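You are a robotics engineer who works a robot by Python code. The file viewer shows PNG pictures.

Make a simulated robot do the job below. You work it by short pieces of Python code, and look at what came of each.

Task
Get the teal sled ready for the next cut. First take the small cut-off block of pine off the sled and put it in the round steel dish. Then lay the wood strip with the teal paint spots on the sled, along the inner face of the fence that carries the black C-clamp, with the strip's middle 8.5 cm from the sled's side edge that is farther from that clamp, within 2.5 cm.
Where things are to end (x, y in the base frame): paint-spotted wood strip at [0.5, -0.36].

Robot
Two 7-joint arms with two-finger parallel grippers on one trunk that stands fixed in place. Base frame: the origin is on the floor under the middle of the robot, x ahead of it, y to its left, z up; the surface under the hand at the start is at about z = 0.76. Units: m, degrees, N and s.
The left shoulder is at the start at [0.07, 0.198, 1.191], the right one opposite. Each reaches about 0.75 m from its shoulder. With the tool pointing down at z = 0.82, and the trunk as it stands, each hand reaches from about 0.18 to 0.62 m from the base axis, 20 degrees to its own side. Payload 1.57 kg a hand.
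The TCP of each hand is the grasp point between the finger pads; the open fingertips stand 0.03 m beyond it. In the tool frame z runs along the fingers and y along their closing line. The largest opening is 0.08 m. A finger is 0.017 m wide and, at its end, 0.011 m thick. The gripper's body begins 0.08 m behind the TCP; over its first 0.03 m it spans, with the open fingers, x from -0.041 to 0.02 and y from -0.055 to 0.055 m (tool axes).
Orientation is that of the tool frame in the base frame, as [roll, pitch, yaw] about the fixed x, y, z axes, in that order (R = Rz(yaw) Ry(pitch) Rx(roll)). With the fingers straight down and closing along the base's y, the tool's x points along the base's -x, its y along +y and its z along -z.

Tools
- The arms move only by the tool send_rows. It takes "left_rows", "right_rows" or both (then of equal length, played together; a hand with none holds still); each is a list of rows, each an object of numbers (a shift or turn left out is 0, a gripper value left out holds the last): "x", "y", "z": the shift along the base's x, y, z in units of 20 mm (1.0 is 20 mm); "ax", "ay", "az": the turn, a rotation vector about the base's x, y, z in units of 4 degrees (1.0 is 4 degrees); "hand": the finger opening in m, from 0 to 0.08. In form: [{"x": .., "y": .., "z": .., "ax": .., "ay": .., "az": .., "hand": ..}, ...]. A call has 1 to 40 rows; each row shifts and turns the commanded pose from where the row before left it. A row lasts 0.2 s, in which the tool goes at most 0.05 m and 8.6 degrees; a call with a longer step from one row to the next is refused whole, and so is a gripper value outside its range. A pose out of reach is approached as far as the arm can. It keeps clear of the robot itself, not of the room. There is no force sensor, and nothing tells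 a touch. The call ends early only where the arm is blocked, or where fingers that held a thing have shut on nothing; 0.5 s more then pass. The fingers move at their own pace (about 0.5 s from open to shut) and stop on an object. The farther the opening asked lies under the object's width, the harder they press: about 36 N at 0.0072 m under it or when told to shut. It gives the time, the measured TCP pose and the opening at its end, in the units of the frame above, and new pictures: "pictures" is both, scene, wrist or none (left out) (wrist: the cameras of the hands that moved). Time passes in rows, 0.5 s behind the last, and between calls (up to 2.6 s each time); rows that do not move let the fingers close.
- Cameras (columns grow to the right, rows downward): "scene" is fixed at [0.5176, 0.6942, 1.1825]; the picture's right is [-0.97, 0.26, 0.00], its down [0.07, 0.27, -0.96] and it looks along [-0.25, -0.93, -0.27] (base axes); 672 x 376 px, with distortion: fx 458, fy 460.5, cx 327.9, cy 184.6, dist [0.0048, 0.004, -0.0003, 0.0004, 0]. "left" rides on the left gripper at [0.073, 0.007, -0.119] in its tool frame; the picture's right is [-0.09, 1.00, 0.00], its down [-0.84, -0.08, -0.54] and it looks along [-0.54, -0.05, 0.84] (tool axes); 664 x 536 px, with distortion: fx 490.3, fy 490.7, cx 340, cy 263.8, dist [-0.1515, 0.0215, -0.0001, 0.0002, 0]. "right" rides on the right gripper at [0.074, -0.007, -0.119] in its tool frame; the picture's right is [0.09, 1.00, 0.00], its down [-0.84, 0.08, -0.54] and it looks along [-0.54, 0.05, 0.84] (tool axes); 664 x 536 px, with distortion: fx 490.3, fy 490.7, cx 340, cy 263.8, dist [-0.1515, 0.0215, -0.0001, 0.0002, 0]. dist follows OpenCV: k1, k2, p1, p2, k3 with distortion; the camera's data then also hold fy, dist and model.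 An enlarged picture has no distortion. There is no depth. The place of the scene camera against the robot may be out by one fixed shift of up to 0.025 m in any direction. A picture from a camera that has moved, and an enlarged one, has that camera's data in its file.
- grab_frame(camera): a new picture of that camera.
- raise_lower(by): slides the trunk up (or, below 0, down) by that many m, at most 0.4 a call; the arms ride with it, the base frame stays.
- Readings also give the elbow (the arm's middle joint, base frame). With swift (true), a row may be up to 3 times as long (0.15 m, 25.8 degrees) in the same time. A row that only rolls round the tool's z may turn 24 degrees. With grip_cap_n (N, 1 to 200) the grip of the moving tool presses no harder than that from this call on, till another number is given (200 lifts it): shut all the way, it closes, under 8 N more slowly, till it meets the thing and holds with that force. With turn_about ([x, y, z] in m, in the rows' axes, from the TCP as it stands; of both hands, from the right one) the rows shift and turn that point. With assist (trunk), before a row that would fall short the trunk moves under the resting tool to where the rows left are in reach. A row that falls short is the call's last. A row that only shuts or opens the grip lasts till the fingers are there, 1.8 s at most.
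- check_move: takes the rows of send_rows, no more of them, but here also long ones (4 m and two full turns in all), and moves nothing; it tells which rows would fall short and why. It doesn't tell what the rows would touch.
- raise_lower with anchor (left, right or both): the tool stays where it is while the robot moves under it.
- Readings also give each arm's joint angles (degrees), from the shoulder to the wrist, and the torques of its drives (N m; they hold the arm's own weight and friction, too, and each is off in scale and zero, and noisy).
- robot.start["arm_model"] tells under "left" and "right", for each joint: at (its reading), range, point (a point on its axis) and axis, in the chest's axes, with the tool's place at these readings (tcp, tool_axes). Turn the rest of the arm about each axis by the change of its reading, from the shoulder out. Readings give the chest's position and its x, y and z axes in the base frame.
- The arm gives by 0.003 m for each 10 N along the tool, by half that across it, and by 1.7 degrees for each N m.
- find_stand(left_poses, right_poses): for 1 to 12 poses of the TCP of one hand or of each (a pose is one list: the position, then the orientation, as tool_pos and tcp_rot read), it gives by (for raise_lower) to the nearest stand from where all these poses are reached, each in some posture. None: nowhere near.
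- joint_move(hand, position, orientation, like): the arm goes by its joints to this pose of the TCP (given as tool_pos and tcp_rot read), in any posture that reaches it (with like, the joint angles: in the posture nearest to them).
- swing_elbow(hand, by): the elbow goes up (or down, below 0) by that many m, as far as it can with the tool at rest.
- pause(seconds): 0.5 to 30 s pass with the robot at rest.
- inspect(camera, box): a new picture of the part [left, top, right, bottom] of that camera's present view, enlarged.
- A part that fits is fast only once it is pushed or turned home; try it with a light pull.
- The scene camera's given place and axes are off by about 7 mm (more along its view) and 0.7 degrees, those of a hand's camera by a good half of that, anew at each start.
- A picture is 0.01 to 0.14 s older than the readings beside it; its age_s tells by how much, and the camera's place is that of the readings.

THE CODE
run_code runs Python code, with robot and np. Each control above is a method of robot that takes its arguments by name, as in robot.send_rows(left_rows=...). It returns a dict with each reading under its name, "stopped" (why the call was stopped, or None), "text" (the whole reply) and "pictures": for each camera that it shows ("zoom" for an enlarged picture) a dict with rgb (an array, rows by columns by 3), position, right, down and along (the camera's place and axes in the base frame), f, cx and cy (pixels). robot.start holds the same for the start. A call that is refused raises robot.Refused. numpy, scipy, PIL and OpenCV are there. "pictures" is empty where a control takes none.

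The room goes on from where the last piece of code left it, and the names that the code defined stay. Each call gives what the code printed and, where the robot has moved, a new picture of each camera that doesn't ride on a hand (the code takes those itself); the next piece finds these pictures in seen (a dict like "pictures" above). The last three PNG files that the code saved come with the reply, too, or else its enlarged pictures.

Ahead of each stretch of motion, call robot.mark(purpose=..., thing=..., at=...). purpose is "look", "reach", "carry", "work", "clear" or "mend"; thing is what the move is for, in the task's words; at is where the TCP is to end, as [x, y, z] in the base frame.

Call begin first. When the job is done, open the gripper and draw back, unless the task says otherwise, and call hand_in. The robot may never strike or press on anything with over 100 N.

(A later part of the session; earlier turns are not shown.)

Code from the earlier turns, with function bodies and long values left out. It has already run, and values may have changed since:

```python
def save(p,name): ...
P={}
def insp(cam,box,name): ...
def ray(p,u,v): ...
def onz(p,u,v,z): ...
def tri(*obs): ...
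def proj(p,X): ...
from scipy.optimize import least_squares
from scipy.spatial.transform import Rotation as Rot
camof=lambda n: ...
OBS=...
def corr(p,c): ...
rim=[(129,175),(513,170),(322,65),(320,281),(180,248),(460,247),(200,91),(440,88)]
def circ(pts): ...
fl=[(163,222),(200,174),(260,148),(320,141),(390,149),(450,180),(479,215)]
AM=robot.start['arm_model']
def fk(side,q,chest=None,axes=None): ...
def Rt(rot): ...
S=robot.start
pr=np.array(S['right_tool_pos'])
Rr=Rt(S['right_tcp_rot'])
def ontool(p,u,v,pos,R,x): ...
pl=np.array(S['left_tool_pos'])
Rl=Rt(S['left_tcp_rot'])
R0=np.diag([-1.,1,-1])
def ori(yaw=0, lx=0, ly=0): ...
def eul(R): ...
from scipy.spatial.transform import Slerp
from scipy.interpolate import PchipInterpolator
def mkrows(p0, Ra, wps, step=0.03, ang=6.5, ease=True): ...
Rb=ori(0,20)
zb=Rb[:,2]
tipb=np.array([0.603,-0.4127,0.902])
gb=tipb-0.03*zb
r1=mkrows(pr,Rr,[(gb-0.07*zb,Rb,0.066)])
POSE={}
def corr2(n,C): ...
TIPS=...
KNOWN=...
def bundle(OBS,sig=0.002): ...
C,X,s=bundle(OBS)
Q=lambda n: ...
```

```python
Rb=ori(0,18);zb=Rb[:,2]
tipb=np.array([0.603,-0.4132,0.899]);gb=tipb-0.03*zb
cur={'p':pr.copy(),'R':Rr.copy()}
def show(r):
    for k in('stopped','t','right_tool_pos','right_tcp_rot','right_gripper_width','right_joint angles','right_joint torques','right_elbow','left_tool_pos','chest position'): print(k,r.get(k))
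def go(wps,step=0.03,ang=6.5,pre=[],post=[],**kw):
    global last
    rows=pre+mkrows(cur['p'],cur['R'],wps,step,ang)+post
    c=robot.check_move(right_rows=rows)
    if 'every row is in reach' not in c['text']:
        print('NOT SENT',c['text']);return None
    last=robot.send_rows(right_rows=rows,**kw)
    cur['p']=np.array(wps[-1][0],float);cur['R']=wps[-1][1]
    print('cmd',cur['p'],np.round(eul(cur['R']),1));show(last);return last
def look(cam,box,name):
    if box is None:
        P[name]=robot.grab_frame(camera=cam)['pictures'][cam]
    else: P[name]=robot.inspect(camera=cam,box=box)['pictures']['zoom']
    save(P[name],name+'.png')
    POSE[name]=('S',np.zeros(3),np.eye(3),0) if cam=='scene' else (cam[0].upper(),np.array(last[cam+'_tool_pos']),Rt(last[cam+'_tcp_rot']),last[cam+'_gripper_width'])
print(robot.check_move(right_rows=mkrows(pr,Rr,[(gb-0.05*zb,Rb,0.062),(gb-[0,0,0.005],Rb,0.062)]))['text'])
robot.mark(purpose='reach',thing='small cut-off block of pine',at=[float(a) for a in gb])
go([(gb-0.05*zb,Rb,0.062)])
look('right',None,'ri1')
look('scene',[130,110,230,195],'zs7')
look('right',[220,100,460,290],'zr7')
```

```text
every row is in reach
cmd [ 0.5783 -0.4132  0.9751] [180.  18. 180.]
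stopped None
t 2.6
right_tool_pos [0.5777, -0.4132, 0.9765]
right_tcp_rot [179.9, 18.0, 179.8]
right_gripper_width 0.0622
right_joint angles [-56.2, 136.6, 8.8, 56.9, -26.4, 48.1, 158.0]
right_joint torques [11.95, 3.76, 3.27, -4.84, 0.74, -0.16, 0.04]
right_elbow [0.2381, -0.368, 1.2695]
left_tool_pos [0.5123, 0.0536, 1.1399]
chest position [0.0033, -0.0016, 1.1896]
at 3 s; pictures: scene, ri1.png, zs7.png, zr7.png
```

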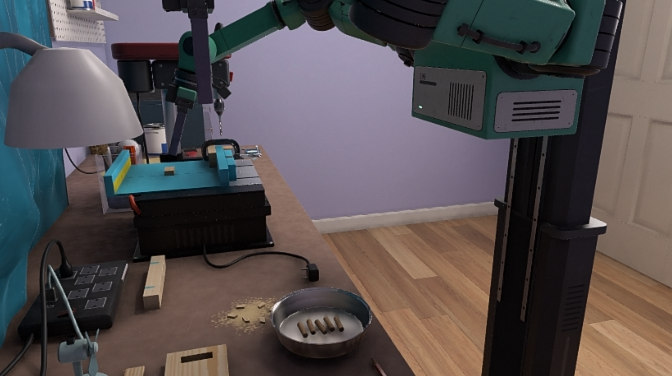

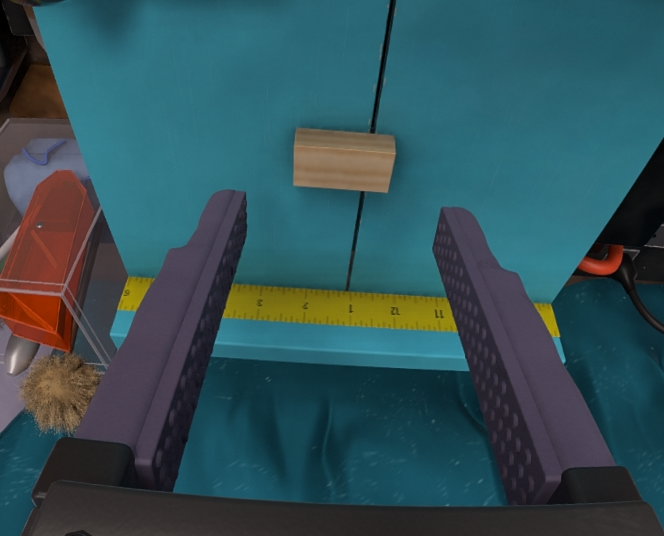

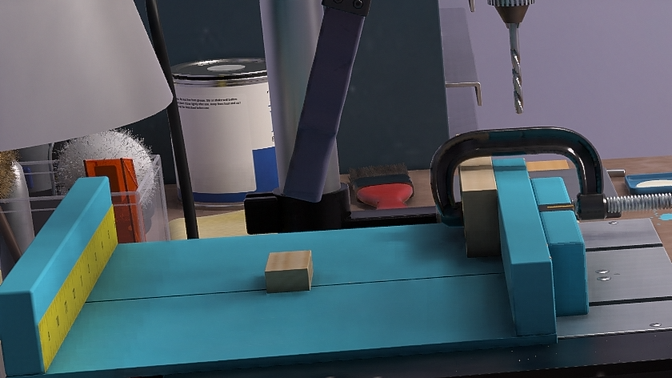

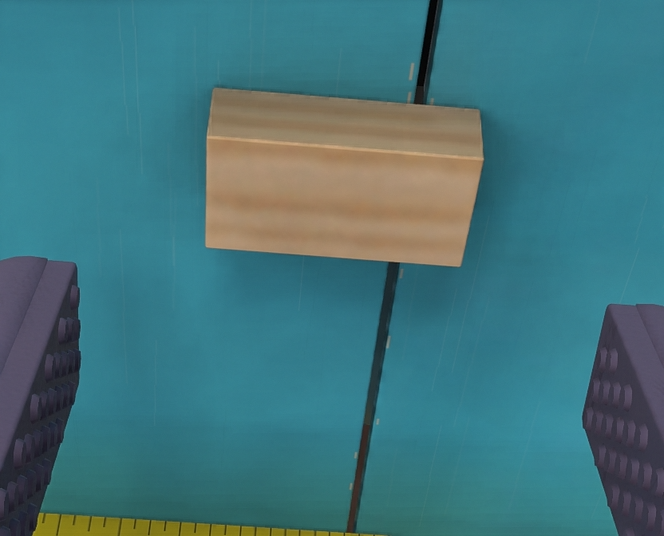

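```python
OBS['b1'].append(('zr7',207,136));OBS['b2'].append(('zr7',484,158));OBS['b3'].append(('zr7',205,247));OBS['b4'].append(('zr7',462,267));OBS['b2b'].append(('zr7',480,110))
OBS['b1b']=[('zr2',174,177),('zr7',213,87)]
TIPS+=[('zr7',76,264,1,-1),('zr7',608,305,1,1),('zr7',78,385,-1,-1),('zr7',582,422,-1,1)]
_,p1,R1,w1=POSE['zr7']
print([proj(Q('zs7'),p1+R1@[sx*.0085,w1/2+.006,.03]) for sx in(-1,1)])
KNOWN+=[('zs7',291,196,p1+R1@[-.0085,w1/2+.006,.03]),('zs7',320,203,p1+R1@[.0085,w1/2+.006,.03])]
C,X,s=bundle(OBS)
for k in C: print(k,C[k][:3],np.degrees(C[k][3:]))
for k in X: print(k,X[k])
print(np.round(s.fun,1))
look('scene',[155,140,195,182],'zs8')
```

```text
[array([289.2023, 187.0698]), array([323.5798, 195.225 ])]
S [ 0.0006 -0.0034 -0.0079] [ 0.4496 -0.4861 -0.586 ]
L [-0.0006  0.     -0.0005] [-0.0293  0.0595  0.1213]
R [ 0.0029 -0.0026  0.0065] [-0.682  -0.4272  0.028 ]
st_a [ 0.6102 -0.1914  0.7882]
st_b [ 0.6341 -0.192   0.7877]
st_c [ 0.6105 -0.0367  0.7869]
st_d [ 0.6342 -0.0367  0.7873]
st_cb [ 0.6105 -0.0366  0.7606]
tip1 [ 0.6153 -0.0655  0.7872]
tip2 [ 0.6151 -0.1606  0.7881]
dot1 [ 0.5816 -0.1366  0.7598]
dot2 [ 0.6069 -0.0732  0.7601]
screw [ 0.6691 -0.2348  0.7701]
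b1 [ 0.5896 -0.4313  0.9075]
b2 [ 0.5897 -0.3916  0.9072]
b3 [ 0.6105 -0.4313  0.9075]
b4 [ 0.6105 -0.3914  0.9075]
b2b [ 0.5898 -0.3916  0.8957]
f1 [ 0.4718 -0.2774  0.931 ]
f2 [ 0.4902 -0.2767  0.9309]
f1b [ 0.4709 -0.2778  0.8942]
f3 [ 0.4717 -0.5263  0.9316]
f4 [ 0.4897 -0.5266  0.9325]
stop1 [ 0.5089 -0.4387  0.9326]
stop2 [ 0.4905 -0.438   0.9329]
sc1 [ 0.4393 -0.4076  0.8904]
sc2 [ 0.4392 -0.3924  0.89  ]
sc3 [ 0.4227 -0.2959  0.8898]
ff1 [ 0.7146 -0.2749  0.9344]
b1b [ 0.5912 -0.4314  0.8936]
[-0.  -0.4 -0.7 -0.2  0.   0.1  0.1  0.1  0.2  0.  -0.3 -0.3 -0.1 -0.4
 -0.1 -0.1  0.1  0.1  0.   0.2 -0.  -0.2 -0.   0.  -0.   0.2 -0.   0.3
  0.2  0.1  0.1 -0.1  0.   0.1  0.2  0.1 -0.2 -0.  -0.2  0.1  0.1 -0.
  0.1  0.1  0.2 -0.  -0.1  0.  -0.  -0.  -0.  -0.   0.  -0.3 -0.2 -0.1
 -0.   0.1  0.  -0.1  0.   0.  -0.   0.1 -0.  -0.   0.   0.   0.   0.
  0.2  0.   0.  -0.1 -0.1 -0.   0.4 -0.  -0.4 -0.4 -0.1 -0.1  0.  -0.
 -0.  -0.  -0.1  0.6  0.7  0.2 -0.2  1.   1.7  0.2  0.  -0.2 -0.3 -0.1
 -0.   0.   0.1  0.  -0.1  0.4  0.6  0.2 -0.1  0.4  0.6  0.2  0.1 -0.4
 -0.7 -0.1 -0.   0.   0.   0.   0.  -0.  -0.  -0.   0.  -0.2 -0.2 -0.2
 -0.1  0.2  0.1 -0.1  0.1 -1.   0.2 -0.8  0.3  1.8 -0.8  1.   1.2 -0.3
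  1.7  0.   1.2  2.   0.8  2.1 -2.3 -2.2 -0.4 -1.8 -2.2 -0.5 -0.9 -0.3
 -0.3 -0.2 -0.8 -0.1 -0.5  0.9 -0.7  1.1 -1.4 -0.8  0.1 -0.5  0.  -0.3
 -0.6  0.9 -1.  -1.2 -0.2  0.  -0.2 -0.1  0.2  0.4  1.  -0.9  2.2 -2.3
 -1.4  0.1]
at 3 s; pictures: zs8.png
```

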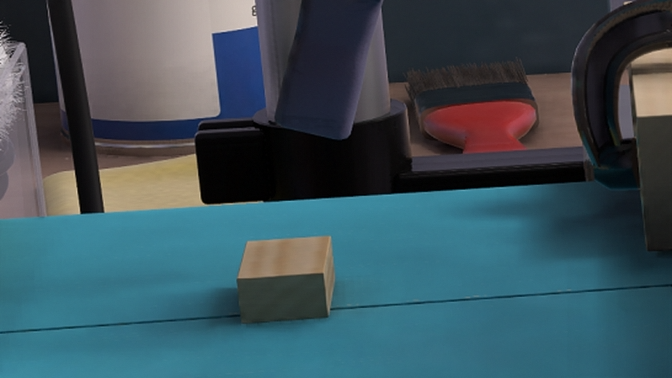

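```python
def onax(p,u,v,i,val):
    o,d=ray(p,u,v); return o+d*(val-o[i])/d[i]
a=onax(Q('zs8'),311,131,1,-0.376);b=onax(Q('zs8'),286,320,1,-0.3925);bt=onax(Q('zs8'),280,276,1,-0.3925)
print(a,b,bt,b-a,'tip by reading',p1+R1@[0,0,.03])
# wrist: depth of fingertips from the gap
def camv(n,u,v): p=P[n];return np.array([(u-p['cx'])/p['f'],(v-p['cy'])/p['f'],1])
g0=np.linalg.norm(camv('zr6',94,204)-camv('zr6',561,240));g1=np.linalg.norm(camv('zr7',76,264)-camv('zr7',608,305));gl=np.linalg.norm(camv('zl1',407,339)-camv('zl2',549,209))
print(g0,g1,gl,'depth',(0.08-0.0622)/(g0-g1),'nominal',(np.array([.0085,0,.03])-[.074,-.007,-.119])@[-.5387,.0502,.841])
for CC in (C,{'R':np.array([0.0018,-0.0002,0.0048,*np.radians([-.228,-.12,.28])])},{'R':np.zeros(6)}):
    q=corr2('zr7',CC)
    for z in(0.9,0.904,0.908):
        pts=np.array([onz(q,*uv,z) for uv in[(207,136),(484,158),(205,247),(462,267)]]);print(z,pts.mean(0),np.linalg.norm(pts[0]-pts[1]))
    print(tri((corr2('zr2',CC),454,243),(q,484,158)))
```

```text
[ 0.5881 -0.376   0.9477] [ 0.6001 -0.3925  0.8954] [ 0.6004 -0.3925  0.9071] [ 0.0119 -0.0165 -0.0523] tip by reading [ 0.587  -0.4132  0.948 ]
0.5167536683235674 0.4041947945256401 0.5029556456009849 depth 0.15813946425899458 nominal 0.16094524999999998
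0.9 [ 0.6063 -0.4109  0.9   ] 0.041532495760991606
0.904 [ 0.603  -0.4112  0.904 ] 0.04049270690304771
0.908 [ 0.5996 -0.4114  0.908 ] 0.03945291804510392
(array([ 0.5896, -0.3917,  0.9073]), array([0., 0.]))
0.9 [ 0.607  -0.4103  0.9   ] 0.041822704008766885
0.904 [ 0.6036 -0.4105  0.904 ] 0.0407879903805704
0.908 [ 0.6003 -0.4107  0.908 ] 0.03975327675237386
(array([ 0.5801, -0.3931,  0.9203]), array([0.0001, 0.0001]))
0.9 [ 0.6108 -0.4103  0.9   ] 0.043055524122249396
0.904 [ 0.6075 -0.4105  0.904 ] 0.04202301754857432
0.908 [ 0.6042 -0.4107  0.908 ] 0.0409905109748993
(array([ 0.5818, -0.393 ,  0.9232]), array([0.0002, 0.0002]))
at 3 s; pictures: none, as the robot has not moved
```

```python
g=cur['p']+[0.0127,0.0012,-0.0475]
robot.mark(purpose='reach',thing='small cut-off block of pine',at=[float(a) for a in g])
go([(g,Rb,0.062)],step=0.015,post=[{'x':0},{'hand':0.03}],grip_cap_n=20)
look('right',[200,100,480,330],'zr8')
look('scene',[150,148,195,185],'zs9')
```

```text
cmd [ 0.591  -0.412   0.9276] [180.  18. 180.]
stopped None
t 6.5
right_tool_pos [0.5885, -0.4129, 0.9304]
right_tcp_rot [-179.7, 18.0, 179.9]
right_gripper_width 0.0391
right_joint angles [-64.9, 142.3, 2.3, 53.6, -10.0, 42.1, 150.2]
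right_joint torques [12.7, 3.01, 2.23, -5.06, 0.65, -0.25, 0.07]
right_elbow [0.2612, -0.35, 1.2491]
left_tool_pos [0.5125, 0.0534, 1.1397]
chest position [0.0038, -0.0007, 1.1908]
at 6 s; pictures: scene, zr8.png, zs9.png
```

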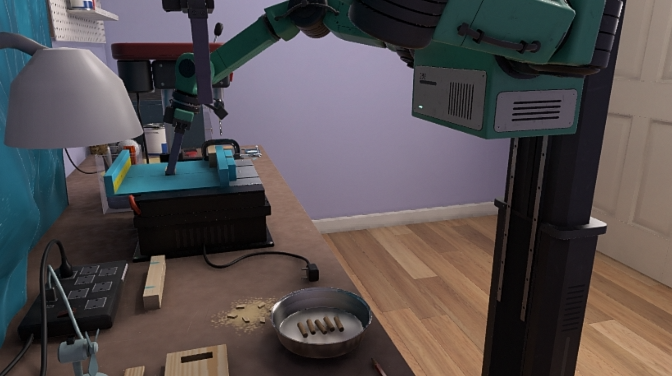

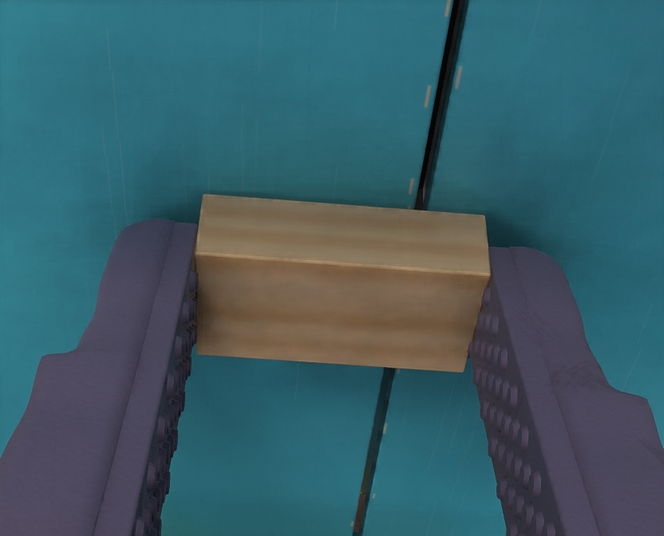

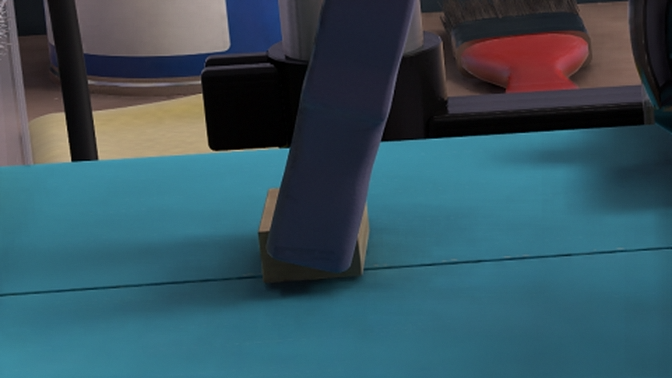

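```python
Rz=lambda a:Rot.from_euler('z',a,degrees=True).as_matrix()
Rd=Rz(90)@Rb;zd=Rd[:,2]
pd=np.array([0.367,0.059-0.0115,0.762+0.036])
wps=[(cur['p']+[-0.012,0.004,0.05],Rb),([0.52,-0.29,1.0],Rz(28)@Rb),([0.42,-0.10,0.96],Rz(68)@Rb),(pd-0.07*zd,Rd)]
robot.mark(purpose='carry',thing='small cut-off block of pine',at=[float(a) for a in pd])
if go(wps,step=0.035,ang=7.5):
    look('right',None,'ri2')
    look('scene',[250,220,400,370],'zs10')
    look('right',[150,40,530,340],'zr9')
```

```text
NOT SENT right hand would fall short: row 16, 17, 18 (row 16: joint 1, 2 at its end (1 is at the shoulder); short by 0.018 m and 2.0 degrees; another posture of the arm reaches the last pose; with assist the robot looks for a place from which the rows are in reach)
at 6 s; pictures: scene
```

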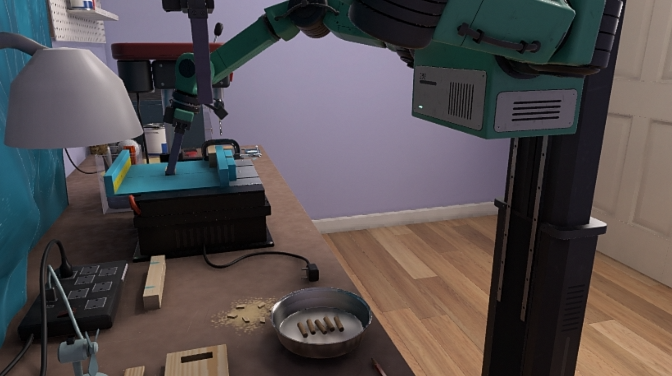

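```python
lo,hi=np.array(AM['right']['range']).T
def ik(p,R,q0,chest=None,w=1e-4):
    def f(q):
        t,T,_=fk('right',q,chest);return np.r_[(t-p)*10,Rot.from_matrix(T@R.T).as_rotvec()*2,w*(q-q0)]
    s=least_squares(f,np.clip(q0,lo+1,hi-1),bounds=(lo,hi));return s.x,np.linalg.norm(s.fun[:6])
rng=np.random.default_rng(0)
pA=cur['p']+[-0.04,0.01,0.10]
qA,e=ik(pA,Rb,np.array([-45,137,9,65,-30,55,160.]));print(qA,e)
pB=pd-0.12*zd
sols=[]
for i in range(60):
    q,e=ik(pB,Rd,rng.uniform(lo,hi))
    if e<2e-3: sols.append(q)
def path(qa,qb,n=21): return [fk('right',qa+(qb-qa)*t) for t in np.linspace(0,1,n)]
def dev(qa,qb):
    T=np.array([a[0] for a in path(qa,qb)]);d=T[-1]-T[0];t=np.clip((T-T[0])@d/(d@d+1e-9),0,1)
    return np.linalg.norm(T-T[0]-np.outer(t,d),axis=1).max(),T.min(0),T.max(0)
for q in sorted(sols,key=lambda q:q[0]): print(np.round(q),fk('right',q)[2][3],dev(qA,q))
```

```text
[-41.7577 134.8893   4.8693  66.6939 -33.2059  51.5327 163.2787] 6.6531524177814605e-06
[  18.    6.  -41.  122.   33. -115.  -31.] [ 0.1658 -0.2062  0.9581] (np.float64(0.21190574422410666), array([ 0.367 , -0.5254,  0.7886]), array([0.5625, 0.0104, 1.0276]))
[  18.    6.  -41.  122.   33. -115.  -31.] [ 0.1658 -0.2062  0.9581] (np.float64(0.21190617690132707), array([ 0.367 , -0.5254,  0.7886]), array([0.5625, 0.0104, 1.0276]))
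[  18.    6.  -41.  122.   33. -115.  -31.] [ 0.1659 -0.2062  0.9581] (np.float64(0.2118999634727556), array([ 0.367 , -0.5254,  0.7886]), array([0.5625, 0.0104, 1.0276]))
[  18.    3.  -21.  109. -151.  115.  124.] [ 0.1704 -0.2031  0.96  ] (np.float64(0.2628098038227551), array([ 0.2974, -0.4544,  0.7897]), array([0.551 , 0.0104, 1.0276]))
[  20.   10.  -43.  123.   37. -113.  -28.] [ 0.175  -0.2229  0.9633] (np.float64(0.20309529792316272), array([ 0.367 , -0.5232,  0.7957]), array([0.5635, 0.0104, 1.0277]))
[  24.   12.  -29.  107. -140.  109.  133.] [ 0.1919 -0.238   0.9741] (np.float64(0.24738197435756482), array([ 0.3126, -0.4574,  0.8035]), array([0.551 , 0.0104, 1.0276]))
[  27.   16.  -33.  106. -135.  106.  136.] [ 0.2017 -0.2525  0.9832] (np.float64(0.24059406450738266), array([ 0.3199, -0.4592,  0.8094]), array([0.551 , 0.0104, 1.0276]))
[  34.   25.  -55.  125.   53. -100.  -15.] [ 0.2146 -0.2848  1.0038] (np.float64(0.16227773278252153), array([ 0.367 , -0.5129,  0.8308]), array([0.5651, 0.0104, 1.0388]))
[ 38.  28. -58. 125.  56. -96. -13.] [ 0.2228 -0.2954  1.0159] (np.float64(0.15341954684935216), array([ 0.367 , -0.5108,  0.8392]), array([0.5648, 0.0104, 1.0417]))
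[ 40.  29. -60. 125.  58. -95. -12.] [ 0.227  -0.3006  1.0228] (np.float64(0.1489059864031221), array([ 0.367 , -0.5097,  0.8436]), array([0.5646, 0.0104, 1.0433]))
[ 43.  31. -63. 126.  60. -92. -11.] [ 0.2333 -0.3077  1.0336] (np.float64(0.14267513957272082), array([ 0.367 , -0.5083,  0.8505]), array([0.564 , 0.0104, 1.046 ]))
[ 76.  37. -90. 102. -95.  68. 154.] [ 0.2801 -0.3263  1.1391] (np.float64(0.18746490625917667), array([ 0.367 , -0.4925,  0.8599]), array([0.551 , 0.0104, 1.0279]))
[ 82.  39. -99. 127.  77. -65.  -1.] [ 0.2779 -0.335   1.1549] (np.float64(0.11129689314334895), array([ 0.367 , -0.4997,  0.9121]), array([0.5755, 0.0104, 1.0652]))
[  88.   36. -104.  102.  -87.   59.  155.] [ 0.288  -0.3224  1.1762] (np.float64(0.1811528600423679), array([ 0.367 , -0.4999,  0.8678]), array([0.551 , 0.0104, 1.0302]))
[ 113.   25. -135.  104.  -62.   38.  147.] [ 0.293  -0.2855  1.2659] (np.float64(0.1658877216918442), array([ 0.367 , -0.5103,  0.8827]), array([0.551 , 0.0355, 1.0338]))
[ 121.   22. -135.  127.   98.  -31.    1.] [ 0.2848 -0.272   1.2975] (np.float64(0.17612750145362455), array([ 0.367 , -0.4826,  0.9121]), array([0.6025, 0.076 , 1.0647]))
[ 123.   17. -147.  107.  -42.   28.  134.] [ 0.2872 -0.2559  1.3023] (np.float64(0.1547800088791586), array([ 0.3598, -0.5076,  0.8916]), array([0.551 , 0.0658, 1.0344]))
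[ 123.   17. -147.  107.  -42.   28.  135.] [ 0.2872 -0.2559  1.3023] (np.float64(0.154778743761731), array([ 0.3598, -0.5076,  0.8916]), array([0.551 , 0.0658, 1.0344]))
[ 123.   17. -147.  107.  -42.   28.  135.] [ 0.2872 -0.2559  1.3023] (np.float64(0.15477911553905138), array([ 0.3598, -0.5076,  0.8916]), array([0.551 , 0.0658, 1.0344]))
at 6 s; pictures: none, as the robot has not moved
```

```python
def trace(q,p0,Ra,wps,chest=None):
    rows=mkrows(p0,Ra,wps);p=np.array(p0);R=Ra
    for r in rows:
        p=p+0.02*np.array([r['x'],r['y'],r['z']]);R=Rot.from_rotvec(np.radians(4*np.array([r['ax'],r['ay'],r['az']]))).as_matrix()@R
        q,e=ik(p,R,q,chest)
    return q,e
qn=np.array(last['right_joint angles'])
pB=pd-0.09*zd
for pA,RA in [(np.array([0.55,-0.39,1.04]),Rb),(np.array([0.47,-0.26,1.04]),Rz(25)@Rb),(np.array([0.42,-0.17,1.04]),Rz(45)@Rb)]:
    qA,e=trace(qn,cur['p'],Rb,[(pA,RA)]);print('A',pA,np.round(qA),e)
    for like in([76,37,-90,102,-95,68,154],[75,39,-92,125,75,-70,-1]):
        qB,e=ik(pB,Rd,np.array(like,float));print(' B',np.round(qB),e,dev(qA,qB))
        for t,T,pts in path(qA,qB,9): print('   ',np.round(t,3),'z',np.round(T[:,2],2),'wrist',np.round(pts[5],3),'elb',np.round(pts[3],3))
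```

```text
A [ 0.55 -0.39  1.04] [-37. 144.  -7.  72. -19.  48. 158.] 1.7367284912919692e-06
 B [ 73.  34. -92.  99. -98.  65. 154.] 1.696619264599863e-06 (np.float64(0.21184665811655104), array([ 0.367 , -0.494 ,  0.8391]), array([0.55  , 0.0197, 1.041 ]))
    [ 0.55 -0.39  1.04] z [ 0.31 -0.   -0.95] wrist [ 0.485 -0.39   1.24 ] elb [ 0.213 -0.35   1.332]
    [ 0.479 -0.475  1.028] z [ 0.29 -0.   -0.96] wrist [ 0.419 -0.474  1.229] elb [ 0.155 -0.396  1.321]
    [ 0.418 -0.493  0.975] z [ 0.25  0.09 -0.96] wrist [ 0.366 -0.513  1.177] elb [ 0.11  -0.429  1.283]
    [ 0.386 -0.45   0.909] z [ 0.2   0.25 -0.95] wrist [ 0.344 -0.502  1.108] elb [ 0.089 -0.446  1.229]
    [ 0.382 -0.359  0.859] z [ 0.13  0.41 -0.9 ] wrist [ 0.355 -0.446  1.048] elb [ 0.095 -0.448  1.171]
    [ 0.39  -0.246  0.839] z [ 0.04  0.52 -0.86] wrist [ 0.383 -0.354  1.019] elb [ 0.127 -0.434  1.123]
    [ 0.392 -0.133  0.847] z [-0.06  0.53 -0.85] wrist [ 0.404 -0.245  1.025] elb [ 0.178 -0.406  1.097]
    [ 0.382 -0.042  0.867] z [-0.09  0.45 -0.89] wrist [ 0.4   -0.136  1.053] elb [ 0.234 -0.365  1.098]
    [0.367 0.02  0.884] z [-0.    0.31 -0.95] wrist [ 0.367 -0.045  1.083] elb [ 0.282 -0.316  1.126]
 B [ 72.  37. -95. 123.  69. -67.  -2.] 3.399926913278793e-06 (np.float64(0.1434504477592416), array([ 0.367 , -0.5277,  0.8591]), array([0.5502, 0.0197, 1.0646]))
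    [ 0.55 -0.39  1.04] z [ 0.31 -0.   -0.95] wrist [ 0.485 -0.39   1.24 ] elb [ 0.213 -0.35   1.332]
    [ 0.545 -0.464  1.064] z [ 0.58  0.05 -0.81] wrist [ 0.423 -0.474  1.234] elb [ 0.156 -0.395  1.321]
    [ 0.531 -0.516  1.051] z [ 0.76  0.01 -0.65] wrist [ 0.372 -0.518  1.188] elb [ 0.111 -0.428  1.285]
    [ 0.521 -0.525  0.998] z [ 0.81 -0.05 -0.58] wrist [ 0.351 -0.515  1.12 ] elb [ 0.088 -0.446  1.232]
    [ 0.528 -0.468  0.928] z [ 0.79 -0.02 -0.61] wrist [ 0.362 -0.464  1.057] elb [ 0.093 -0.449  1.175]
    [ 0.539 -0.347  0.875] z [ 0.7   0.13 -0.7 ] wrist [ 0.392 -0.374  1.022] elb [ 0.122 -0.436  1.127]
    [ 0.524 -0.19   0.859] z [ 0.52  0.33 -0.79] wrist [ 0.415 -0.26   1.024] elb [ 0.171 -0.41   1.099]
    [ 0.463 -0.051  0.871] z [ 0.25  0.44 -0.86] wrist [ 0.409 -0.143  1.052] elb [ 0.226 -0.372  1.097]
    [0.367 0.02  0.884] z [-0.    0.31 -0.95] wrist [ 0.367 -0.045  1.083] elb [ 0.275 -0.326  1.12 ]
A [ 0.47 -0.26  1.04] [-19. 144.  -6. 104. -29.  40. 153.] 1.3993918228839823e-06
 B [ 73.  34. -92.  99. -98.  65. 154.] 1.696619264599863e-06 (np.float64(0.11578083624532726), array([ 0.367 , -0.3455,  0.8836]), array([0.47  , 0.0197, 1.043 ]))
    [ 0.47 -0.26  1.04] z [ 0.28  0.13 -0.95] wrist [ 0.411 -0.287  1.24 ] elb [ 0.16  -0.348  1.371]
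    [ 0.45  -0.324  1.037] z [ 0.33  0.17 -0.93] wrist [ 0.381 -0.359  1.233] elb [ 0.116 -0.394  1.341]
    [ 0.427 -0.345  1.006] z [ 0.33  0.25 -0.91] wrist [ 0.357 -0.398  1.197] elb [ 0.087 -0.428  1.292]
    [ 0.413 -0.322  0.962] z [ 0.3   0.37 -0.88] wrist [ 0.351 -0.4    1.147] elb [ 0.08  -0.446  1.233]
    [ 0.409 -0.262  0.924] z [ 0.23  0.49 -0.84] wrist [ 0.361 -0.364  1.102] elb [ 0.097 -0.448  1.177]
    [ 0.406 -0.181  0.901] z [ 0.12  0.56 -0.82] wrist [ 0.38  -0.298  1.073] elb [ 0.135 -0.434  1.132]
    [ 0.397 -0.097  0.892] z [ 0.02  0.56 -0.83] wrist [ 0.393 -0.214  1.066] elb [ 0.185 -0.406  1.107]
    [ 0.381 -0.026  0.888] z [-0.04  0.47 -0.88] wrist [ 0.39  -0.125  1.074] elb [ 0.237 -0.366  1.105]
    [0.367 0.02  0.884] z [-0.    0.31 -0.95] wrist [ 0.367 -0.045  1.083] elb [ 0.282 -0.316  1.126]
 B [ 72.  37. -95. 123.  69. -67.  -2.] 3.399926913278793e-06 (np.float64(0.12898972495438515), array([ 0.367 , -0.3629,  0.8836]), array([0.5559, 0.0197, 1.0918]))
    [ 0.47 -0.26  1.04] z [ 0.28  0.13 -0.95] wrist [ 0.411 -0.287  1.24 ] elb [ 0.16  -0.348  1.371]
    [ 0.505 -0.297  1.077] z [ 0.57  0.29 -0.77] wrist [ 0.386 -0.357  1.239] elb [ 0.116 -0.394  1.342]
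    [ 0.528 -0.34   1.092] z [ 0.78  0.29 -0.56] wrist [ 0.365 -0.4    1.209] elb [ 0.087 -0.427  1.294]
    [ 0.543 -0.363  1.069] z [ 0.87  0.21 -0.45] wrist [ 0.36  -0.408  1.163] elb [ 0.079 -0.446  1.237]
    [ 0.554 -0.339  1.017] z [ 0.86  0.19 -0.47] wrist [ 0.373 -0.378  1.116] elb [ 0.094 -0.449  1.18 ]
    [ 0.554 -0.258  0.961] z [ 0.77  0.27 -0.58] wrist [ 0.393 -0.315  1.083] elb [ 0.129 -0.436  1.135]
    [ 0.526 -0.141  0.921] z [ 0.57  0.41 -0.72] wrist [ 0.407 -0.227  1.071] elb [ 0.177 -0.41   1.108]
    [ 0.458 -0.034  0.899] z [ 0.28  0.46 -0.84] wrist [ 0.4   -0.131  1.076] elb [ 0.229 -0.372  1.103]
    [0.367 0.02  0.884] z [-0.    0.31 -0.95] wrist [ 0.367 -0.045  1.083] elb [ 0.275 -0.326  1.12 ]
A [ 0.42 -0.17  1.04] [-16. 145.   3. 117. -32.  39. 148.] 6.006674065905534e-07
 B [ 73.  34. -92.  99. -98.  65. 154.] 1.696619264599863e-06 (np.float64(0.1097412410802365), array([ 0.367 , -0.278 ,  0.8836]), array([0.4278, 0.0197, 1.0518]))
    [ 0.42 -0.17  1.04] z [ 0.22  0.22 -0.95] wrist [ 0.374 -0.216  1.24 ] elb [ 0.154 -0.341  1.379]
    [ 0.428 -0.239  1.052] z [ 0.31  0.25 -0.92] wrist [ 0.362 -0.292  1.244] elb [ 0.111 -0.39   1.348]
    [ 0.422 -0.275  1.034] z [ 0.35  0.32 -0.88] wrist [ 0.349 -0.342  1.219] elb [ 0.084 -0.425  1.298]
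    [ 0.416 -0.27   0.999] z [ 0.33  0.41 -0.85] wrist [ 0.346 -0.357  1.177] elb [ 0.079 -0.445  1.238]
    [ 0.414 -0.228  0.961] z [ 0.27  0.51 -0.81] wrist [ 0.357 -0.336  1.132] elb [ 0.097 -0.448  1.181]
    [ 0.41  -0.16   0.932] z [ 0.16  0.58 -0.8 ] wrist [ 0.375 -0.282  1.1  ] elb [ 0.135 -0.435  1.135]
    [ 0.398 -0.085  0.913] z [ 0.05  0.58 -0.82] wrist [ 0.388 -0.206  1.085] elb [ 0.185 -0.407  1.11 ]
    [ 0.381 -0.021  0.899] z [-0.03  0.48 -0.88] wrist [ 0.386 -0.122  1.083] elb [ 0.238 -0.366  1.107]
    [0.367 0.02  0.884] z [-0.    0.31 -0.95] wrist [ 0.367 -0.045  1.083] elb [ 0.282 -0.316  1.126]
 B [ 72.  37. -95. 123.  69. -67.  -2.] 3.399926913278793e-06 (np.float64(0.1898775558001688), array([ 0.367 , -0.2983,  0.8836]), array([0.5571, 0.0197, 1.1303]))
    [ 0.42 -0.17  1.04] z [ 0.22  0.22 -0.95] wrist [ 0.374 -0.216  1.24 ] elb [ 0.154 -0.341  1.379]
    [ 0.474 -0.2    1.094] z [ 0.51  0.42 -0.75] wrist [ 0.366 -0.288  1.251] elb [ 0.112 -0.389  1.349]
    [ 0.513 -0.25   1.128] z [ 0.75  0.43 -0.5 ] wrist [ 0.356 -0.341  1.233] elb [ 0.085 -0.424  1.3  ]
    [ 0.538 -0.292  1.119] z [ 0.87  0.34 -0.36] wrist [ 0.356 -0.363  1.195] elb [ 0.078 -0.445  1.241]
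    [ 0.554 -0.29   1.07 ] z [ 0.88  0.28 -0.38] wrist [ 0.368 -0.348  1.149] elb [ 0.094 -0.449  1.184]
    [ 0.556 -0.229  1.005] z [ 0.8   0.33 -0.51] wrist [ 0.388 -0.297  1.112] elb [ 0.13  -0.437  1.138]
    [ 0.527 -0.126  0.951] z [ 0.59  0.44 -0.67] wrist [ 0.402 -0.218  1.092] elb [ 0.178 -0.411  1.111]
    [ 0.458 -0.027  0.913] z [ 0.29  0.48 -0.83] wrist [ 0.396 -0.128  1.086] elb [ 0.23  -0.373  1.105]
    [0.367 0.02  0.884] z [-0.    0.31 -0.95] wrist [ 0.367 -0.045  1.083] elb [ 0.275 -0.326  1.12 ]
at 6 s; pictures: none, as the robot has not moved
```

```python
pA=np.array([0.46,-0.26,1.07]);RA=Rz(25)@Rb
pB=pd-0.2*zd
robot.mark(purpose='carry',thing='small cut-off block of pine',at=[float(a) for a in pd])
if go([(cur['p']+[-0.014,0.004,0.05],Rb),(pA,RA)],step=0.035,ang=7.5):
    qA=np.array(last['right_joint angles'])
    for like in([60,36,-70,110,-100,70,154],[76,37,-90,102,-95,68,154],[90,37,-100,102,-90,60,154]):
        qB,e=ik(pB,Rd,np.array(like,float));print(' B',np.round(qB),e,dev(qA,qB))
        for t,T,pts in path(qA,qB,9): print('   ',np.round(t,3),'z',np.round(T[:,2],2),'wrist',np.round(pts[5],3),'elb',np.round(pts[3],3))
    look('right',None,'ri2')
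```

```text
cmd [ 0.46 -0.26  1.07] [ 180.   18. -155.]
stopped None
t 8.8
right_tool_pos [0.458, -0.2582, 1.0723]
right_tcp_rot [-179.9, 17.9, -154.9]
right_gripper_width 0.0391
right_joint angles [-11.4, 138.7, -2.6, 105.4, -38.1, 48.2, 160.5]
right_joint torques [7.97, 4.62, 4.35, -4.3, 0.86, -0.09, 0.0]
right_elbow [0.1364, -0.3659, 1.3685]
left_tool_pos [0.5127, 0.0535, 1.1396]
chest position [0.0034, -0.001, 1.1914]
 B [ 69.  40. -68. 108. -95.  86. 154.] 6.4704192928554135e-06 (np.float64(0.0799023331707216), array([ 0.367 , -0.3067,  0.9802]), array([ 0.4544, -0.0143,  1.0744]))
    [ 0.454 -0.258  1.074] z [ 0.28  0.13 -0.95] wrist [ 0.395 -0.285  1.274] elb [ 0.134 -0.365  1.368]
    [ 0.434 -0.298  1.069] z [ 0.29  0.19 -0.94] wrist [ 0.373 -0.337  1.265] elb [ 0.1   -0.403  1.334]
    [ 0.416 -0.307  1.047] z [ 0.28  0.28 -0.92] wrist [ 0.358 -0.366  1.24 ] elb [ 0.081 -0.43   1.287]
    [ 0.405 -0.287  1.02 ] z [ 0.24  0.38 -0.89] wrist [ 0.356 -0.367  1.207] elb [ 0.081 -0.446  1.235]
    [ 0.4   -0.243  0.997] z [ 0.17  0.47 -0.87] wrist [ 0.365 -0.342  1.179] elb [ 0.098 -0.448  1.185]
    [ 0.397 -0.185  0.984] z [ 0.09  0.52 -0.85] wrist [ 0.38  -0.294  1.162] elb [ 0.132 -0.438  1.145]
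    [ 0.391 -0.122  0.98 ] z [ 0.01  0.51 -0.86] wrist [ 0.39  -0.229  1.161] elb [ 0.176 -0.416  1.121]
    [ 0.381 -0.063  0.983] z [-0.03  0.44 -0.9 ] wrist [ 0.388 -0.155  1.172] elb [ 0.223 -0.383  1.114]
    [ 0.367 -0.014  0.988] z [ 0.    0.31 -0.95] wrist [ 0.367 -0.079  1.188] elb [ 0.267 -0.341  1.126]
 B [ 83.  43. -84. 108. -87.  77. 154.] 4.131042764128624e-06 (np.float64(0.06985601000271031), array([ 0.367 , -0.3134,  0.9882]), array([ 0.4544, -0.0143,  1.0765]))
    [ 0.454 -0.258  1.074] z [ 0.28  0.13 -0.95] wrist [ 0.395 -0.285  1.274] elb [ 0.134 -0.365  1.368]
    [ 0.437 -0.303  1.073] z [ 0.32  0.19 -0.93] wrist [ 0.37  -0.343  1.268] elb [ 0.096 -0.403  1.335]
    [ 0.421 -0.313  1.053] z [ 0.32  0.29 -0.9 ] wrist [ 0.353 -0.375  1.242] elb [ 0.075 -0.43   1.288]
    [ 0.413 -0.29   1.027] z [ 0.29  0.41 -0.86] wrist [ 0.352 -0.376  1.208] elb [ 0.074 -0.446  1.237]
    [ 0.412 -0.24   1.006] z [ 0.23  0.52 -0.83] wrist [ 0.364 -0.348  1.18 ] elb [ 0.095 -0.449  1.189]
    [ 0.409 -0.175  0.996] z [ 0.13  0.58 -0.81] wrist [ 0.381 -0.296  1.166] elb [ 0.133 -0.439  1.155]
    [ 0.399 -0.108  0.993] z [ 0.03  0.57 -0.82] wrist [ 0.392 -0.227  1.167] elb [ 0.18  -0.419  1.139]
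    [ 0.383 -0.052  0.992] z [-0.02  0.47 -0.88] wrist [ 0.388 -0.151  1.177] elb [ 0.229 -0.388  1.144]
    [ 0.367 -0.014  0.988] z [ 0.    0.31 -0.95] wrist [ 0.367 -0.079  1.188] elb [ 0.27  -0.348  1.169]
 B [ 94.  43. -97. 108. -80.  69. 153.] 4.526658471572187e-06 (np.float64(0.06802447789624369), array([ 0.367 , -0.3178,  0.9882]), array([ 0.4544, -0.0143,  1.078 ]))
    [ 0.454 -0.258  1.074] z [ 0.28  0.13 -0.95] wrist [ 0.395 -0.285  1.274] elb [ 0.134 -0.365  1.368]
    [ 0.438 -0.307  1.076] z [ 0.34  0.2  -0.92] wrist [ 0.367 -0.348  1.269] elb [ 0.092 -0.403  1.335]
    [ 0.425 -0.317  1.057] z [ 0.36  0.31 -0.88] wrist [ 0.35  -0.381  1.242] elb [ 0.07  -0.431  1.287]
    [ 0.42  -0.289  1.032] z [ 0.34  0.44 -0.83] wrist [ 0.35  -0.381  1.207] elb [ 0.071 -0.446  1.235]
    [ 0.42  -0.233  1.014] z [ 0.27  0.56 -0.79] wrist [ 0.364 -0.35   1.179] elb [ 0.095 -0.449  1.189]
    [ 0.417 -0.161  1.006] z [ 0.16  0.62 -0.76] wrist [ 0.383 -0.293  1.167] elb [ 0.136 -0.439  1.159]
    [ 0.404 -0.092  1.004] z [ 0.05  0.61 -0.79] wrist [ 0.393 -0.221  1.17 ] elb [ 0.186 -0.418  1.151]
    [ 0.383 -0.04   1.   ] z [-0.02  0.5  -0.86] wrist [ 0.388 -0.146  1.181] elb [ 0.234 -0.387  1.166]
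    [ 0.367 -0.014  0.988] z [ 0.    0.31 -0.95] wrist [ 0.367 -0.079  1.188] elb [ 0.271 -0.349  1.201]
at 9 s; pictures: scene, ri2.png
```

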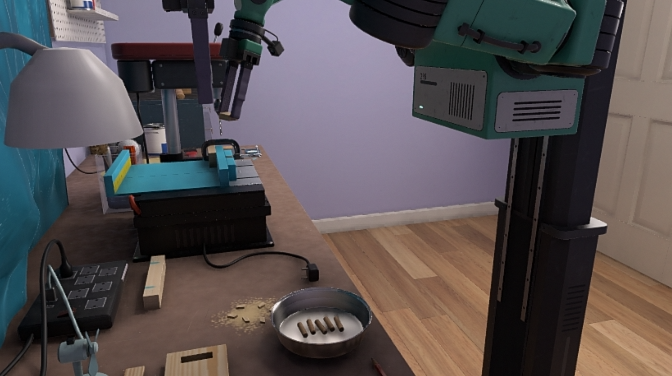

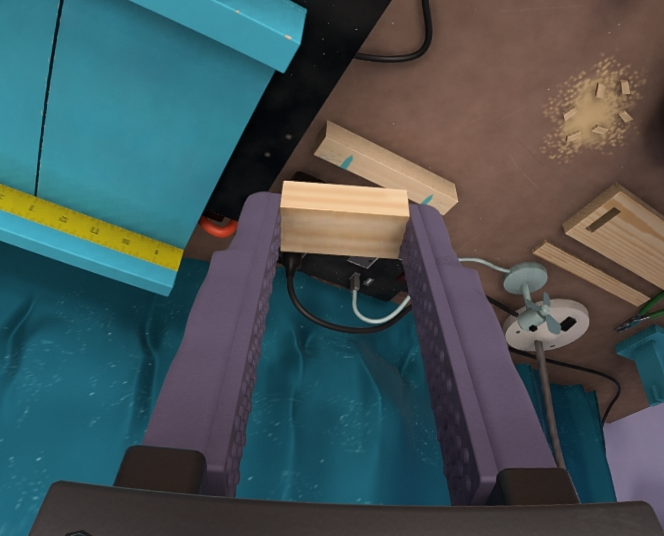

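```python
look('right',[240,0,480,220],'zr9')
qB,e=ik(pB,Rd,np.array([76,37,-90,102,-95,68,154.]))
last=robot.joint_move(hand='right',position=[float(a) for a in pB],orientation=eul(Rd),like=[float(a) for a in qB])
show(last);cur['p']=pB.copy();cur['R']=Rd
look('right',None,'ri3')
look('right',[220,0,470,180],'zr10')
```

```text
Traceback (most recent call last):
  File "code18", line 4, in <module>
    last=robot.joint_move(hand='right',position=[float(a) for a in pB],orientation=eul(Rd),like=[float(a) for a in qB])
Refused: it found no way there; nothing moved
at 9 s; pictures: scene, zr9.png
```

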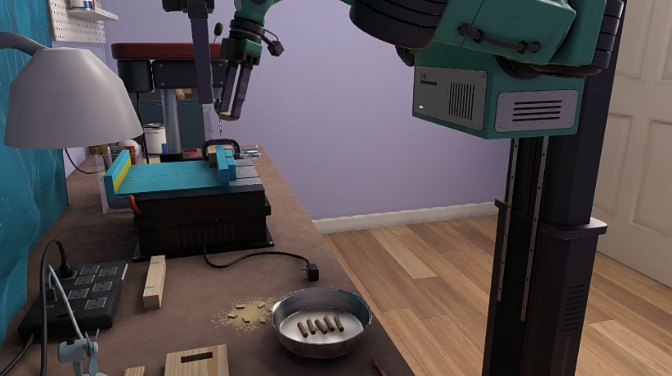

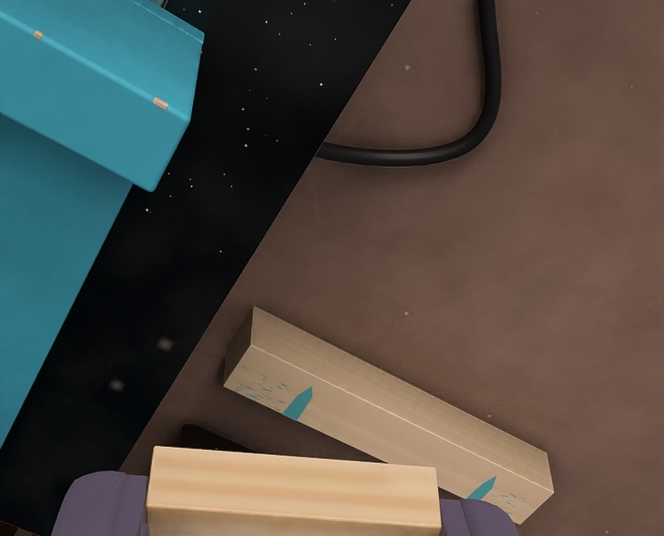

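```python
for nm,p,R in [('B',pB,Rd),('B2',[0.367,-0.08,1.0],Rd),('B3',[0.367,-0.08,1.0],Rz(60)@Rb),('B4',[0.38,-0.14,1.02],Rz(50)@Rb),('dish',pd,Rd)]:
    print(nm,robot.check_move(right_rows=mkrows(cur['p'],cur['R'],[(p,R)]))['text'],robot.find_stand(right_poses=[[float(a) for a in p]+eul(R)])['text'])
    for like in([50,30,-60,110,-110,80,150],[76,37,-90,102,-95,68,154],[100,37,-110,102,-80,60,154]):
        qB,e=ik(np.array(p),R,np.array(like,float));print(' B',np.round(qB),round(e,4),dev(qA,qB))
```

```text
B every row is in reach by: 0.0
 B [  58.   36.  -55.  108. -102.   95.  152.] 0.0 (np.float64(0.08959264397460007), array([ 0.367 , -0.3008,  0.9695]), array([ 0.4544, -0.0143,  1.0741]))
 B [ 83.  43. -84. 108. -87.  77. 154.] 0.0 (np.float64(0.06985601000271031), array([ 0.367 , -0.3134,  0.9882]), array([ 0.4544, -0.0143,  1.0765]))
 B [ 103.   42. -107.  108.  -75.   64.  151.] 0.0 (np.float64(0.06762185240692176), array([ 0.367 , -0.3203,  0.9882]), array([ 0.4544, -0.0143,  1.0794]))
B2 every row is in reach by: 0.0
 B [ 55.  50. -49. 112. -95.  95. 145.] 0.0 (np.float64(0.08102498882210352), array([ 0.367 , -0.2962,  0.9897]), array([ 0.4544, -0.08  ,  1.0741]))
 B [ 83.  57. -82. 113. -82.  79. 144.] 0.0 (np.float64(0.07397586758086742), array([ 0.367 , -0.3142,  1.    ]), array([ 0.4544, -0.08  ,  1.0772]))
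 B [ 105.   57. -107.  113.  -73.   68.  142.] 0.0 (np.float64(0.07561802927378307), array([ 0.367 , -0.3241,  1.    ]), array([ 0.4544, -0.08  ,  1.0811]))
B3 every row is in reach by: 0.0
 B [  36.   37.  -26.  121. -117.  109.  172.] 0.0001 (np.float64(0.09797948426084636), array([ 0.3558, -0.2789,  0.9715]), array([ 0.4544, -0.08  ,  1.0741]))
 B [ 140.   45. -145.  121.  -63.   44.  172.] 0.0002 (np.float64(0.07000134413752829), array([ 0.3614, -0.3237,  1.    ]), array([ 0.4544, -0.0337,  1.0844]))
 B [ 140.   45. -145.  121.  -63.   44.  172.] 0.0001 (np.float64(0.0699964857890635), array([ 0.3614, -0.3237,  1.    ]), array([ 0.4544, -0.0337,  1.0844]))
B4 every row is in reach by: 0.0
 B [  31.   41.  -12.  122. -115.  114.  172.] 0.0001 (np.float64(0.08100936057210585), array([ 0.3621, -0.2721,  0.9985]), array([ 0.4544, -0.14  ,  1.0741]))
 B [ 145.   61. -147.  120.  -68.   56.  172.] 0.0484 (np.float64(0.08920146508316953), array([ 0.3801, -0.3388,  1.0204]), array([ 0.4544, -0.1097,  1.0879]))
 B [ 145.   61. -147.  120.  -68.   56.  172.] 0.0484 (np.float64(0.0892011938917865), array([ 0.3801, -0.3388,  1.0204]), array([ 0.4544, -0.1097,  1.0879]))
dish right hand would fall short: row 11, 12, 13, 14, 15, 16 (row 11: joint 1, 2 at its end (1 is at the shoulder); short by 0.006 m and 1.0 degrees; another posture of the arm reaches the last pose; with assist the robot looks for a place from which the rows are in reach) by: 0.0
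 B [  44.   24.  -69.   87. -121.   72.  145.] 0.0 (np.float64(0.16812308297283374), array([ 0.367 , -0.3439,  0.7923]), array([0.4544, 0.0475, 1.0741]))
 B [  65.   25.  -96.   86. -104.   56.  152.] 0.0 (np.float64(0.15181779374699803), array([ 0.367 , -0.3517,  0.798 ]), array([0.4544, 0.0475, 1.0741]))
 B [  80.   20. -116.   85.  -89.   44.  154.] 0.0 (np.float64(0.13778140639786254), array([ 0.367 , -0.3516,  0.798 ]), array([0.4544, 0.0475, 1.0741]))
at 9 s; pictures: scene
```

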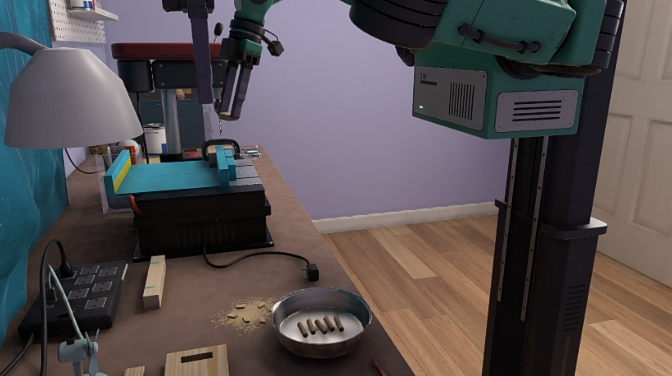

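```python
done=False
for p,R in [(pB,Rd),(np.array([0.367,-0.05,0.99]),Rd),(np.array([0.367,-0.08,1.0]),Rd)]:
    for like in([62,33,-72,108,-100,80,150],[50,30,-60,110,-110,80,150],[76,37,-90,102,-95,68,154],[100,37,-110,102,-80,60,154]):
        qB,e=ik(p,R,np.array(like,float))
        if e>2e-3 or dev(qA,qB)[1][2]<0.965: continue
        try:
            last=robot.joint_move(hand='right',position=[float(a) for a in p],orientation=eul(R),like=[float(a) for a in qB]);done=True
            print('ok',p,np.round(qB));break
        except robot.Refused as ex: print(p,np.round(qB),ex)
    if done: break
if done:
    show(last);cur['p']=p.copy();cur['R']=R
    look('right',None,'ri3')
    look('right',[220,0,470,180],'zr10')
```

```text
[ 0.367  -0.0143  0.9882] [ 68.  40. -67. 108. -96.  87. 153.] it found no way there; nothing moved
ok [ 0.367  -0.0143  0.9882] [  58.   36.  -55.  108. -102.   95.  152.]
stopped None
t 12.7
right_tool_pos [0.3669, -0.0141, 0.9898]
right_tcp_rot [179.7, 17.8, -90.2]
right_gripper_width 0.0391
right_joint angles [58.4, 36.1, -55.3, 108.6, -102.0, 95.0, 153.1]
right_joint torques [9.5, -0.01, 5.87, 1.98, 0.85, -0.16, 0.04]
right_elbow [0.259, -0.3259, 1.0922]
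left_tool_pos [0.5117, 0.0536, 1.1407]
chest position [0.004, 0.0005, 1.1904]
at 13 s; pictures: scene, ri3.png, zr10.png
```

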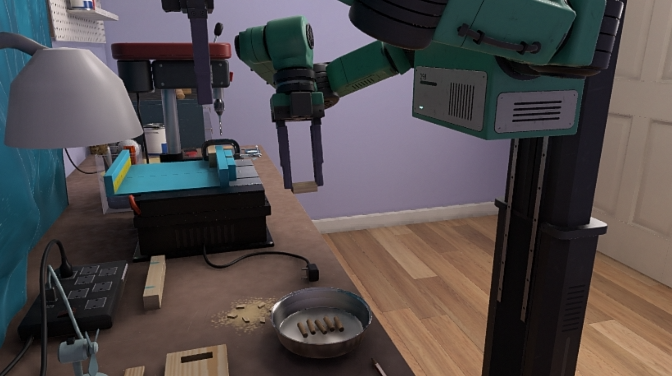

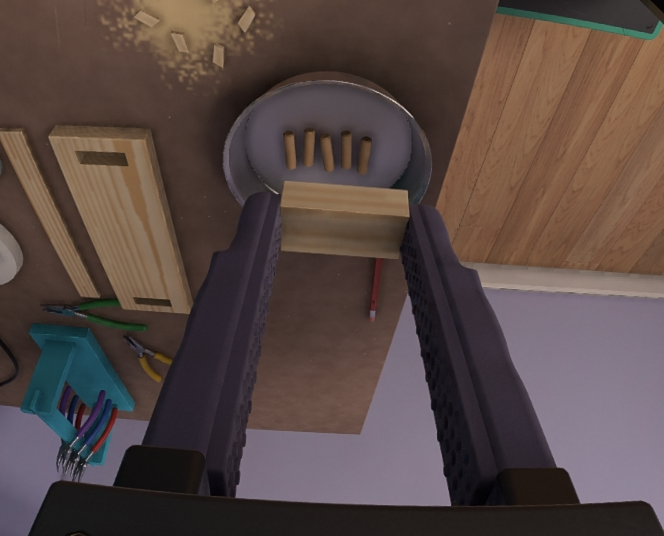

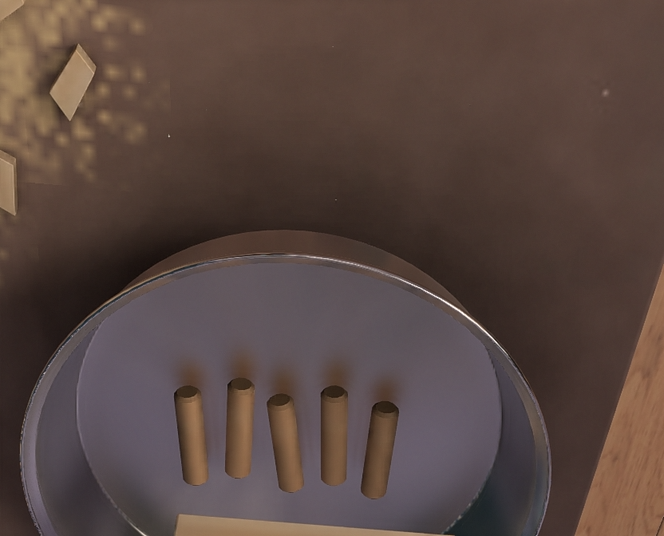

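```python
for a,b in [((191,436),(250,227)),((239,428),(283,215)),((285,443),(320,215)),((334,436),(352,204)),((379,450),(388,204))]:
    print(tri((Q('zr10'),*a),(Q('zs4'),*b)))
rimw=[(21,450),(50,360),(130,289),(290,254),(400,273),(500,350),(551,470)]
for z in(0.79,0.795,0.80): print(z,circ(np.array([onz(Q('zr10'),u,v,z) for u,v in rimw])),circ(np.array([onz(Q('zs4'),u,v,z) for u,v in rim])))
flw=[(77,395),(95,335),(100,480),(140,528),(502,415),(488,350),(480,490),(450,528)]
for z in(0.758,0.762,0.766): print(z,circ(np.array([onz(Q('zr10'),u,v,z) for u,v in flw])),circ(np.array([onz(Q('zs4'),u,v,z) for u,v in fl])))
for uv in[(188,393),(240,385),(281,401),(334,393),(385,408),(195,485),(291,491),(374,498)]: print(onz(Q('zr10'),*uv,0.767))
for y in(0.0475,0.128): print(robot.check_move(right_rows=mkrows(cur['p'],cur['R'],[([0.367,y,0.797],Rd)]))['text'])
look('scene',[260,150,350,205],'zs10')
```

```text
(array([0.3982, 0.1114, 0.7762]), array([0.0011, 0.0011]))
(array([0.384 , 0.107 , 0.7762]), array([0.0011, 0.0011]))
(array([0.37  , 0.1111, 0.7763]), array([0.001, 0.001]))
(array([0.3558, 0.1071, 0.7762]), array([0.0011, 0.0011]))
(array([0.3419, 0.1109, 0.7761]), array([0.0011, 0.0011]))
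0.79 (array([0.3678, 0.1196]), np.float64(0.07757219717248748), np.float64(0.0005024889844780313)) (array([0.3664, 0.0957]), np.float64(0.07714156160346315), np.float64(0.0005210448183895536))
0.795 (array([0.368 , 0.1153]), np.float64(0.07619907611726527), np.float64(0.000493594325956641)) (array([0.3684, 0.1034]), np.float64(0.07613878187201124), np.float64(0.000514271644860282))
0.8 (array([0.3681, 0.111 ]), np.float64(0.0748259550620442), np.float64(0.00048469966743525106)) (array([0.3703, 0.1111]), np.float64(0.07513600214055928), np.float64(0.0005074984713310144))
0.758 (array([0.3672, 0.1211]), np.float64(0.06623817413794175), np.float64(0.00021806395647558578)) (array([0.3663, 0.0926]), np.float64(0.06505875118097425), np.float64(0.000468638714099558))
0.762 (array([0.3673, 0.118 ]), np.float64(0.06539562804717122), np.float64(0.0002152901944198333)) (array([0.3677, 0.0983]), np.float64(0.06443414512009668), np.float64(0.00046413947954813804))
0.766 (array([0.3675, 0.1149]), np.float64(0.06455308195639733), np.float64(0.0002125164323640752)) (array([0.3692, 0.1041]), np.float64(0.06380953905921828), np.float64(0.00045964024499662947))
[0.3988 0.1032 0.767 ]
[0.3835 0.0988 0.767 ]
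[0.3711 0.1032 0.767 ]
[0.3556 0.0988 0.767 ]
[0.3399 0.1026 0.767 ]
[0.3963 0.1381 0.767 ]
[0.3656 0.1375 0.767 ]
[0.3388 0.1377 0.767 ]
every row is in reach
every row is in reach
at 13 s; pictures: scene, zs10.png
```

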